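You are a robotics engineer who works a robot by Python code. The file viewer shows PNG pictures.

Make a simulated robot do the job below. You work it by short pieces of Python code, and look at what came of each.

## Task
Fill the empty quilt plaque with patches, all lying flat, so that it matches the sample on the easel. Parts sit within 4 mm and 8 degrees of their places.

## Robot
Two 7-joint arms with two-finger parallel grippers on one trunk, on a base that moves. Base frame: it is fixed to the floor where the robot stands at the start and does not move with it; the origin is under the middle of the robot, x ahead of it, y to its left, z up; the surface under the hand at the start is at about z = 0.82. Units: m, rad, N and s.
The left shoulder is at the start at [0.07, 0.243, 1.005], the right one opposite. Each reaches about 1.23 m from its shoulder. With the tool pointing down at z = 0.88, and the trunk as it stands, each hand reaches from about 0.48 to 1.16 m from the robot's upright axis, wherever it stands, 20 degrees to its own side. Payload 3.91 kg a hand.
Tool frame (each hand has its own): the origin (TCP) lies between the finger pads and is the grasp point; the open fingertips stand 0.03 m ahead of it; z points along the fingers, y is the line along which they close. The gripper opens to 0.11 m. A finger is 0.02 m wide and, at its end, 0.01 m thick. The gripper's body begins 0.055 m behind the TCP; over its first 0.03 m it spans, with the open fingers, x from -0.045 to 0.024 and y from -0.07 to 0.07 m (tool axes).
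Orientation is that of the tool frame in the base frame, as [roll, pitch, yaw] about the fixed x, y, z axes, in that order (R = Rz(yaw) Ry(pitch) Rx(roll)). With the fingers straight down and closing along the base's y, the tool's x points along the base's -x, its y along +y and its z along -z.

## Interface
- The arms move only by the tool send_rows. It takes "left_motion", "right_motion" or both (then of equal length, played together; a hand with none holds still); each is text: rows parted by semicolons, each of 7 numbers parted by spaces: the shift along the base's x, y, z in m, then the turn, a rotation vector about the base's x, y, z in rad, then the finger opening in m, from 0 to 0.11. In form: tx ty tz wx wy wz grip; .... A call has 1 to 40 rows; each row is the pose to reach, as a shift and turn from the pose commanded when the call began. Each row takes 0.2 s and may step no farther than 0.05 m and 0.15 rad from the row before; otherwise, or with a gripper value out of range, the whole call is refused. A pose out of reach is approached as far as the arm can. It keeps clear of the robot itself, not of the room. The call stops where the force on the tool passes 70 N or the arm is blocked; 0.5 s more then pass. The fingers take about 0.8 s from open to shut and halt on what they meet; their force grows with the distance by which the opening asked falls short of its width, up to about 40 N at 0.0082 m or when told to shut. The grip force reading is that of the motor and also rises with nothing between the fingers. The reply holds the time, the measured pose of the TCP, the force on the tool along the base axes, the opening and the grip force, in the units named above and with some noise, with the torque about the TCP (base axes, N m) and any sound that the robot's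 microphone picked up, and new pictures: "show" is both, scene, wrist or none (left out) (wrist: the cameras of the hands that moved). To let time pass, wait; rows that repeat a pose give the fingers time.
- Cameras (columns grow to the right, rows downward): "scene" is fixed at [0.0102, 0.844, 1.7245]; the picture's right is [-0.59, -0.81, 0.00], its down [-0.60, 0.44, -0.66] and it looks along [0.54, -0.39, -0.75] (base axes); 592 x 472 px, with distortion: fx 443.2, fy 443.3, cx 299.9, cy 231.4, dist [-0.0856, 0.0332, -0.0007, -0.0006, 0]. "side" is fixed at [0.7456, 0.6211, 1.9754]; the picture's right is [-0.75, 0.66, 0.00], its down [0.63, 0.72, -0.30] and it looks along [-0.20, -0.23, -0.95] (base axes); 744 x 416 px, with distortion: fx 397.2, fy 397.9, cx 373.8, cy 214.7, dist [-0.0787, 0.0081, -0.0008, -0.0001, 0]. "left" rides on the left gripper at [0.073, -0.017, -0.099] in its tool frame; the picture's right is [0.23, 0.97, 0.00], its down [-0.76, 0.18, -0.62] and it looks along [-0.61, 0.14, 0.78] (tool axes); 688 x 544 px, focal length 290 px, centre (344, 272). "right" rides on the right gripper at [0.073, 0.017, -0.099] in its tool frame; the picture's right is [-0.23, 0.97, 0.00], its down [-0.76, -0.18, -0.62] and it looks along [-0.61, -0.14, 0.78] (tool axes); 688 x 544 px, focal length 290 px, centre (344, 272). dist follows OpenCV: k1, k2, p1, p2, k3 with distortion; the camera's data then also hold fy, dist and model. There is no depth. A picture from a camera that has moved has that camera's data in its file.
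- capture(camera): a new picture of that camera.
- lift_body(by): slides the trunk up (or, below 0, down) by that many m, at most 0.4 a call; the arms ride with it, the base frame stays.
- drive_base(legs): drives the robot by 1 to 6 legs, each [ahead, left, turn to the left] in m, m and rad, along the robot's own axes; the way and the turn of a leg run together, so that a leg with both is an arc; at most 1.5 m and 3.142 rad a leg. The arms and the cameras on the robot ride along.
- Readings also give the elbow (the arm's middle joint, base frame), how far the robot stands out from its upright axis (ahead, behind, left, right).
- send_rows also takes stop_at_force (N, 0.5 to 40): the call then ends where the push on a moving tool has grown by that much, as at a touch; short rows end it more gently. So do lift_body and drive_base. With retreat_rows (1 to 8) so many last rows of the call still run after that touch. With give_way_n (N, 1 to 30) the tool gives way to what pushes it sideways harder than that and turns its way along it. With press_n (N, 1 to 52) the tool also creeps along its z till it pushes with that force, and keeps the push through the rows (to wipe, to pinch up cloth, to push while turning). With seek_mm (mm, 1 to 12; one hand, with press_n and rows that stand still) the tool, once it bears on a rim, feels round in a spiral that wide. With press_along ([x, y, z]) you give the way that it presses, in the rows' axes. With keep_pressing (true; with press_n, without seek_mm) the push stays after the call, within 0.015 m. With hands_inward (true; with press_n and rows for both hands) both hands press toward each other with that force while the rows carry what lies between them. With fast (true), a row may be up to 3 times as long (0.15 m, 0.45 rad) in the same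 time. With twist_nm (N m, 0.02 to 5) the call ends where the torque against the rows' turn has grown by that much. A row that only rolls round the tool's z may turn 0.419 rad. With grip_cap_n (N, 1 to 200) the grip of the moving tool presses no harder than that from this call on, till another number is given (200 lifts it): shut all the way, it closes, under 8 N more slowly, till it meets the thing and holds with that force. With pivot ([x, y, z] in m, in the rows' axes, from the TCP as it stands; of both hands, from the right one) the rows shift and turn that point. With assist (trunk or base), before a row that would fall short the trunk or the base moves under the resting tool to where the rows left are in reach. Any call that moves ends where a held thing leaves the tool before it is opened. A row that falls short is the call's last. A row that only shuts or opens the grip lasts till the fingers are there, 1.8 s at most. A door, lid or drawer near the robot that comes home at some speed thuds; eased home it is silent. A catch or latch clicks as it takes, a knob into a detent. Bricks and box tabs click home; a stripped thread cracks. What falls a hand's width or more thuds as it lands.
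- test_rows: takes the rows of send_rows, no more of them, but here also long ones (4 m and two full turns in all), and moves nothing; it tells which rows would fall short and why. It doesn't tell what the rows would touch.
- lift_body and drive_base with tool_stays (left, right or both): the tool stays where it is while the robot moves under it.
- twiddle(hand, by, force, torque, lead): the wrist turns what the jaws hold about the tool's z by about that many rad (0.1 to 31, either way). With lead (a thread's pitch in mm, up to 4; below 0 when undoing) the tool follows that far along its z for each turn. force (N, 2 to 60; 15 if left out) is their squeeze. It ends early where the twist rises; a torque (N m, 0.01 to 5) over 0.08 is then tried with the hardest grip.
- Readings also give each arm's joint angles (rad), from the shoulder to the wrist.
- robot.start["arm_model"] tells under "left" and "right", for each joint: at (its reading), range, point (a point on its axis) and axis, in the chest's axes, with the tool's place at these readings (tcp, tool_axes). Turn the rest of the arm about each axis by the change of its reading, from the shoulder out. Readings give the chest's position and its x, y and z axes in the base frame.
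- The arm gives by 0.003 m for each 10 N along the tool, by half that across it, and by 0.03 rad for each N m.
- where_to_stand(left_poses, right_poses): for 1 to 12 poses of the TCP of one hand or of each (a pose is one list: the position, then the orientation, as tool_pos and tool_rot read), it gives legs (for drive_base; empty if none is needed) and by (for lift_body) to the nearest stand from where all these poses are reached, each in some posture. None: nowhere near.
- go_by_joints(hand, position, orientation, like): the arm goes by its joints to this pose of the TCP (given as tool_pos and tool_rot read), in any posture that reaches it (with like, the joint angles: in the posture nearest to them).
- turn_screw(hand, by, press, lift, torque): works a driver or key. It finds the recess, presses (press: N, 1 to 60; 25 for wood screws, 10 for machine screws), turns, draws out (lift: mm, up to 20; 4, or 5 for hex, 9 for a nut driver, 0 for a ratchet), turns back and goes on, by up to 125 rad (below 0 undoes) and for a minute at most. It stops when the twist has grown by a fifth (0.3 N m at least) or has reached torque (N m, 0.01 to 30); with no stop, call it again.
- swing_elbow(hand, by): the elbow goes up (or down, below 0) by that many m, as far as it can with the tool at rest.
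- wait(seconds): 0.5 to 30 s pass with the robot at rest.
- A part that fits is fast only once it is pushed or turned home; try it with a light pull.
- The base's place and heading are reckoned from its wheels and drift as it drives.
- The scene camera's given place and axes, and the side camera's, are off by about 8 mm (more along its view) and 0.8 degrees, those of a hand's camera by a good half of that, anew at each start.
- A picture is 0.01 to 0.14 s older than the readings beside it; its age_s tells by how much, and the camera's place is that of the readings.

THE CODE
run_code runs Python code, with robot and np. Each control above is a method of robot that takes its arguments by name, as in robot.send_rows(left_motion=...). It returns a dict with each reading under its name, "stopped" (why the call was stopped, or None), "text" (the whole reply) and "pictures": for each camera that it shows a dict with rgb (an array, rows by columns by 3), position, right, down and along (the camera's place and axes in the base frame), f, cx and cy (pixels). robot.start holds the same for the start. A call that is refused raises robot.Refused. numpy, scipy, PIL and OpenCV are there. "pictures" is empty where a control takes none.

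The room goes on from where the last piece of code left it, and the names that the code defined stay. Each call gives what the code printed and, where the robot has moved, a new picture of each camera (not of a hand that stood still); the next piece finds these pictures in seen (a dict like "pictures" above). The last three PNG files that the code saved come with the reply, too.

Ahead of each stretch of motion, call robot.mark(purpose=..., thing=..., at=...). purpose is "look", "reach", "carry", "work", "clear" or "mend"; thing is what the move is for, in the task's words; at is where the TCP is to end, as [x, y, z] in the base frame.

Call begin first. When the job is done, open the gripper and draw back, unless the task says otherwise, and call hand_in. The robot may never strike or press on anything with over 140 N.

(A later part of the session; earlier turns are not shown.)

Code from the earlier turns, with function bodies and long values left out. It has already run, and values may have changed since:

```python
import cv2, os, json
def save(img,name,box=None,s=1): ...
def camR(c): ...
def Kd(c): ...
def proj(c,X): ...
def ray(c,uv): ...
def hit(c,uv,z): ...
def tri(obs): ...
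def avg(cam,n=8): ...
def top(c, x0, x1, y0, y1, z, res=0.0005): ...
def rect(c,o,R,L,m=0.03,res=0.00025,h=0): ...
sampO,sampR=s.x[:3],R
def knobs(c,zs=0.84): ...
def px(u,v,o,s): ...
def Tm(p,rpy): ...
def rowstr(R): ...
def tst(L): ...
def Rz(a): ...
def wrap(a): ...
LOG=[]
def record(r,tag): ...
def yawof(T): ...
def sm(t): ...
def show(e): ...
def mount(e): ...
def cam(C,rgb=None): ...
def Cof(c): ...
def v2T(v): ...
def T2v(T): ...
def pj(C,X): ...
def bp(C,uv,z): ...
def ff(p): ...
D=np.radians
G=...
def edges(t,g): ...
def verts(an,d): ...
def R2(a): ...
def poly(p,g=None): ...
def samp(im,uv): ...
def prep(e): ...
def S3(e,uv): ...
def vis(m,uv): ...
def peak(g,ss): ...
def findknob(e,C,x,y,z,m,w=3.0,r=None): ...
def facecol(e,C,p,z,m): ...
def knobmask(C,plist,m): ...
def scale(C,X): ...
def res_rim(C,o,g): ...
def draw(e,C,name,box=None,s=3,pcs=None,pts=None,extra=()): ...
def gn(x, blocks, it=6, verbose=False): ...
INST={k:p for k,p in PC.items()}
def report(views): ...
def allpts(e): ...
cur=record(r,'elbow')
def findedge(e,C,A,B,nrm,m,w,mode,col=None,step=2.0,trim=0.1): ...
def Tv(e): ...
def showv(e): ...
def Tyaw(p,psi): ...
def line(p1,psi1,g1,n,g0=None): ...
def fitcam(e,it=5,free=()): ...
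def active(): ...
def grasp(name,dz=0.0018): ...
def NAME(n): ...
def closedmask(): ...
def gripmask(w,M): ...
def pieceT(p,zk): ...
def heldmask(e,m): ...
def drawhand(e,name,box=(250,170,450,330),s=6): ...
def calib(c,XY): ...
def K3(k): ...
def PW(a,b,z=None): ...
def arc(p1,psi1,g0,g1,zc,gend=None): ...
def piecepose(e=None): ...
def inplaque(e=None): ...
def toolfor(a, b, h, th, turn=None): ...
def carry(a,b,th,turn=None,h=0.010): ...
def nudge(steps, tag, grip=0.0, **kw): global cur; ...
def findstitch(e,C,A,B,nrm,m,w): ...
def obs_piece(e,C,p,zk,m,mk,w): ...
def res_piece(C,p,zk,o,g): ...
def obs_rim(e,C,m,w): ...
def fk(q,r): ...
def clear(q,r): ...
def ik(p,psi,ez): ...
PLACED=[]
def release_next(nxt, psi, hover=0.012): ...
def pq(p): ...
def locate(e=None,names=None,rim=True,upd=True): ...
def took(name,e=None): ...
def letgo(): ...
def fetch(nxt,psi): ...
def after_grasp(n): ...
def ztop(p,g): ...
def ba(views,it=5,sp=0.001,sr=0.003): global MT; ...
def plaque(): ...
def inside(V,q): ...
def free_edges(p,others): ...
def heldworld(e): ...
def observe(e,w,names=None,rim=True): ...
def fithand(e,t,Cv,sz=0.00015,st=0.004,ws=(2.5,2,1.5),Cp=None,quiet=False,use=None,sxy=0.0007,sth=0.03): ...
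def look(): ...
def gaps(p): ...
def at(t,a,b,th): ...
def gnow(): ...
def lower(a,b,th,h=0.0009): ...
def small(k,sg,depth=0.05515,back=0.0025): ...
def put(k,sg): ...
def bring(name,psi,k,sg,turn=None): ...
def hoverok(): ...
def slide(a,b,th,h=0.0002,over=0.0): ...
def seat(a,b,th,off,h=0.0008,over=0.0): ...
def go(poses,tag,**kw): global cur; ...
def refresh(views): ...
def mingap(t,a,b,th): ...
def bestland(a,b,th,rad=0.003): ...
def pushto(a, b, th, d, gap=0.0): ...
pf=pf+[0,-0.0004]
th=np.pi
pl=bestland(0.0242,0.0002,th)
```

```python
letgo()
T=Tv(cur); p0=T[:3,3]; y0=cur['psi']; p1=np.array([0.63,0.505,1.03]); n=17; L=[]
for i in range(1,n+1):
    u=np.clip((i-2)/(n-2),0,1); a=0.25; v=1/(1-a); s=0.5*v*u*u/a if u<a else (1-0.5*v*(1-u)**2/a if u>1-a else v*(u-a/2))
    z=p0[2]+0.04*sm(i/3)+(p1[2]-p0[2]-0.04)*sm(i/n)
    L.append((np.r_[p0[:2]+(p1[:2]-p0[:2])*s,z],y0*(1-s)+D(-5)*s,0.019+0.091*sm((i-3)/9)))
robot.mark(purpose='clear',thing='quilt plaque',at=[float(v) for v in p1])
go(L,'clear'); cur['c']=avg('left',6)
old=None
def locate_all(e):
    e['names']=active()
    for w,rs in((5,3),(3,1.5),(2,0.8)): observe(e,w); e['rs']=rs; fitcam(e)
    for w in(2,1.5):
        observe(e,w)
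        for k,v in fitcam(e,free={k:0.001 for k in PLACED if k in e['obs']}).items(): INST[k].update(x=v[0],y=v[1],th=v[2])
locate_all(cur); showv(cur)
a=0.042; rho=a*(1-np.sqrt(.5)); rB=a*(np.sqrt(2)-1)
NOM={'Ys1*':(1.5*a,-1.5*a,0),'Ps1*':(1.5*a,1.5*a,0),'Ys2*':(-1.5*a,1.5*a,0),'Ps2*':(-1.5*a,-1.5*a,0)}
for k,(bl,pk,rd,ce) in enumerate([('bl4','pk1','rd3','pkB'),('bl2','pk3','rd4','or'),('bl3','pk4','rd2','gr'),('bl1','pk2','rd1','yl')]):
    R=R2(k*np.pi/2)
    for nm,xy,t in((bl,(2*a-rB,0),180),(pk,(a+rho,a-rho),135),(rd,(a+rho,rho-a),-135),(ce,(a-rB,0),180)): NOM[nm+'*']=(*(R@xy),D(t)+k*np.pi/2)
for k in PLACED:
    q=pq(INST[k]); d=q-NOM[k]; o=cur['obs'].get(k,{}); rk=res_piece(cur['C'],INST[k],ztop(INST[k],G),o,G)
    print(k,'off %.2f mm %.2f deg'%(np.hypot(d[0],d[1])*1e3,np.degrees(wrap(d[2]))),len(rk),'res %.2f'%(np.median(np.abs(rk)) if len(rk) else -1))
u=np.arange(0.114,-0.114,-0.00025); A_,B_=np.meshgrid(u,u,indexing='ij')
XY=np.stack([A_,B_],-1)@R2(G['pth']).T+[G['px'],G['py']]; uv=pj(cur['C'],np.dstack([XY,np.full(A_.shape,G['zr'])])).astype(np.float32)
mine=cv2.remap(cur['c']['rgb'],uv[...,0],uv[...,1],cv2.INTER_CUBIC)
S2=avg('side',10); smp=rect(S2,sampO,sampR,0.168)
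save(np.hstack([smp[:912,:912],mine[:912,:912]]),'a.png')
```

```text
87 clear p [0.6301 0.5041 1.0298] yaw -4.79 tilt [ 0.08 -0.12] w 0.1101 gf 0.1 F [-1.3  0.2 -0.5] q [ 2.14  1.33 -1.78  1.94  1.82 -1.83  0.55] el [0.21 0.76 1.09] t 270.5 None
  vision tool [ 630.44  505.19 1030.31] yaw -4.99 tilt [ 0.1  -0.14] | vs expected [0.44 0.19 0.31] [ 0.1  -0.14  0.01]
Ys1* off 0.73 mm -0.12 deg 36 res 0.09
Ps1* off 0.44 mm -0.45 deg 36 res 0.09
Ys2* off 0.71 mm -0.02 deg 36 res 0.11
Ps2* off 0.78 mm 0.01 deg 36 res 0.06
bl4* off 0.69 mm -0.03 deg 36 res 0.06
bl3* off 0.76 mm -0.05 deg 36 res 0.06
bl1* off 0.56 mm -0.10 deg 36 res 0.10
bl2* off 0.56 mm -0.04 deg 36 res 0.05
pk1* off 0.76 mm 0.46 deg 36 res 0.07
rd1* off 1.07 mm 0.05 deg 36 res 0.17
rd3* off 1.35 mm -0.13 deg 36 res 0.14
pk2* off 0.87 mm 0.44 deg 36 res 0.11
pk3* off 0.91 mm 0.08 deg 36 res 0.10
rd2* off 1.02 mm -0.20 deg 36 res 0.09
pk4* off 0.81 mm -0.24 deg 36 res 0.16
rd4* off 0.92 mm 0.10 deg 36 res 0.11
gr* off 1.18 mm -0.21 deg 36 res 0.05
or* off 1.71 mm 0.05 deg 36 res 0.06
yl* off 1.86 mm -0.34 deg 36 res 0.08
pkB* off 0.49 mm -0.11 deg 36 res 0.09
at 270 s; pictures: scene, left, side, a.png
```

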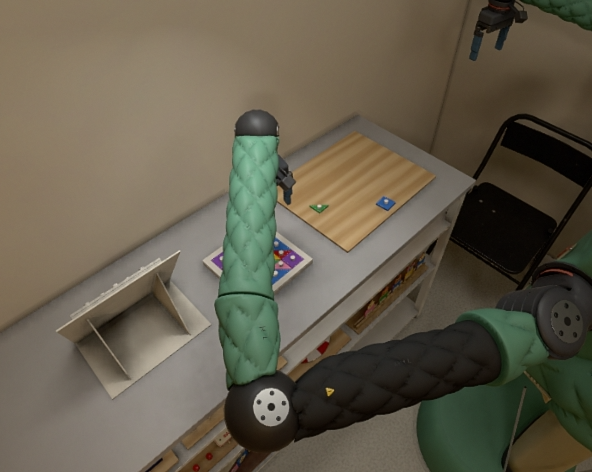

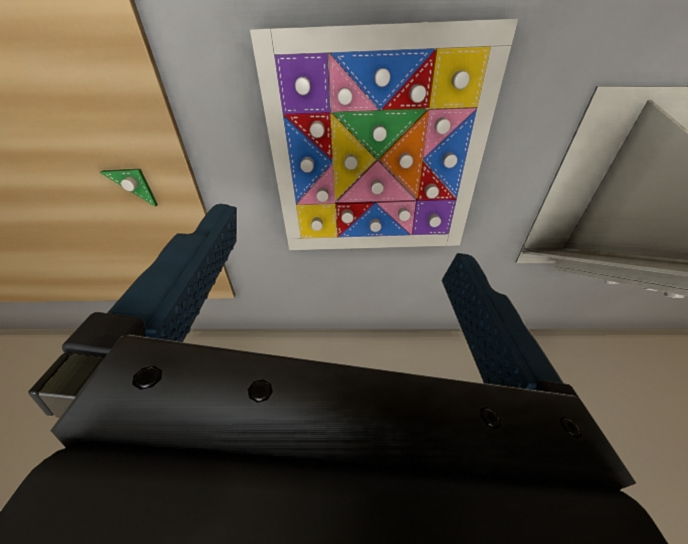

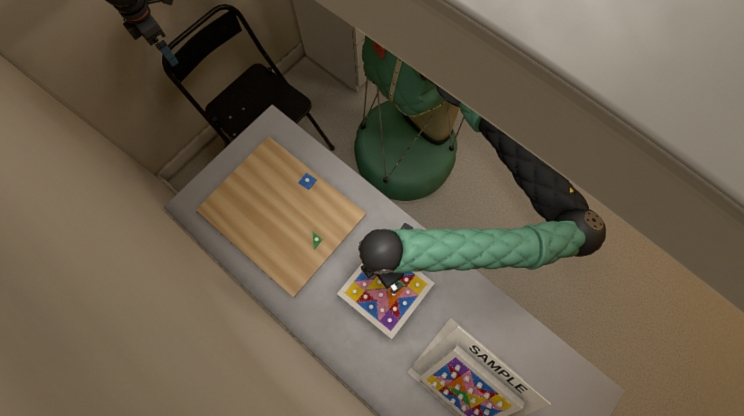

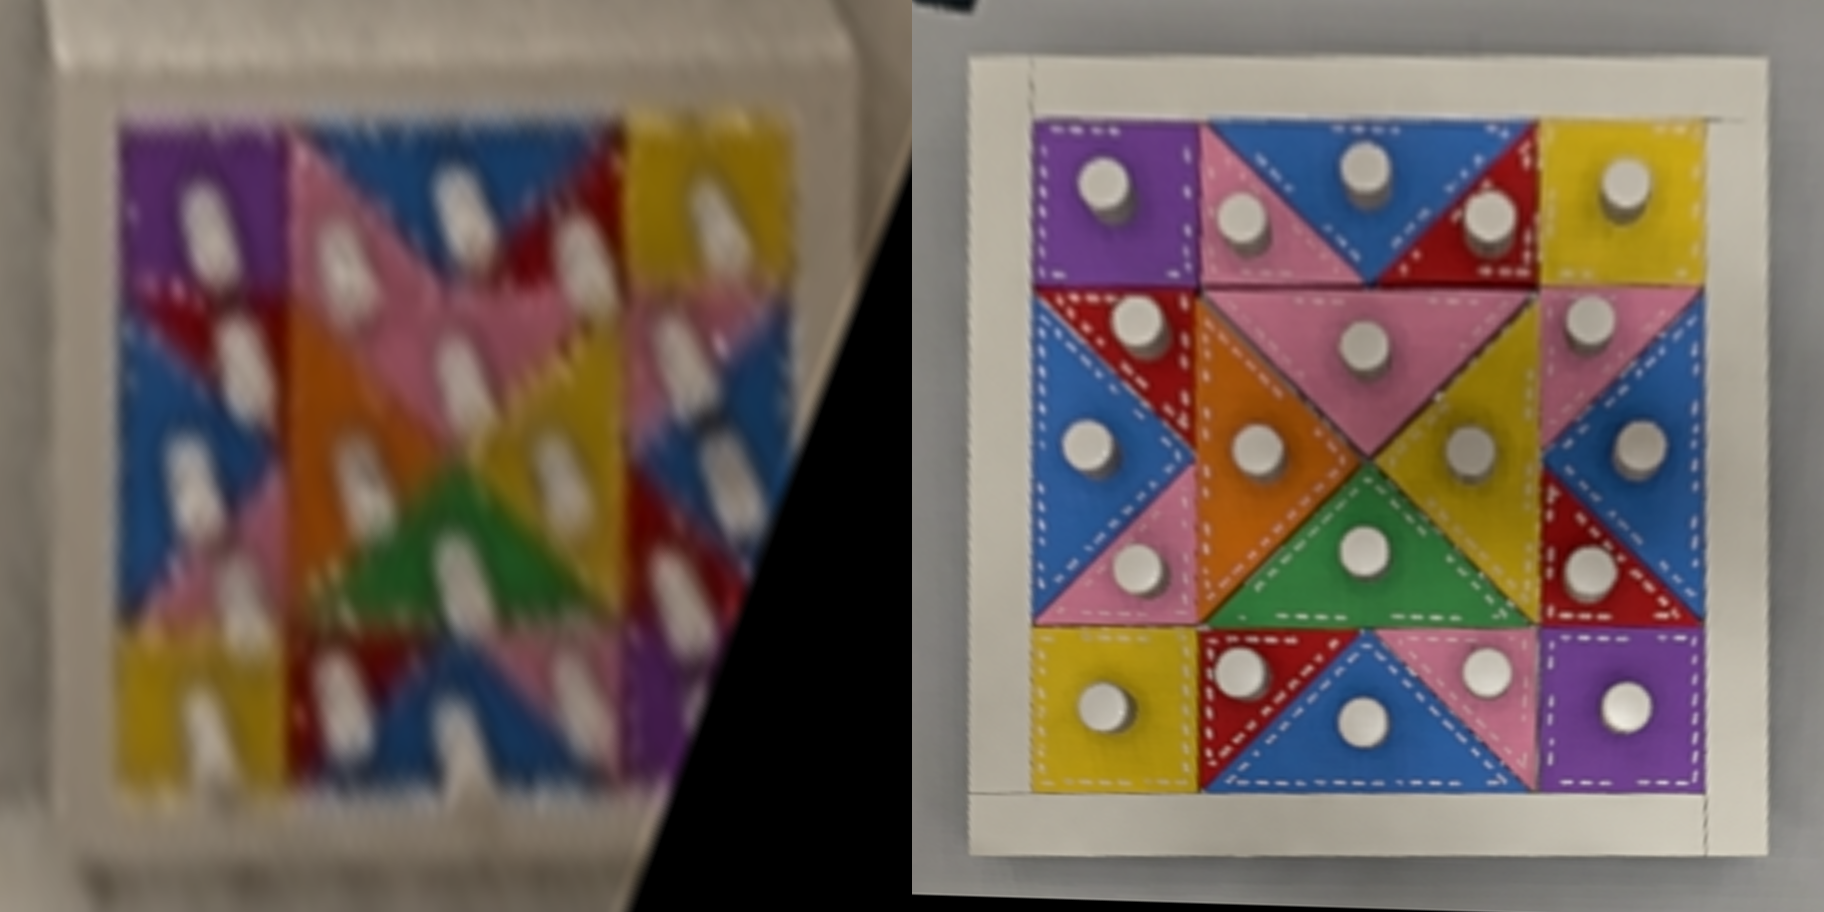

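Request:
hand_in()

```text
Handed in.
```

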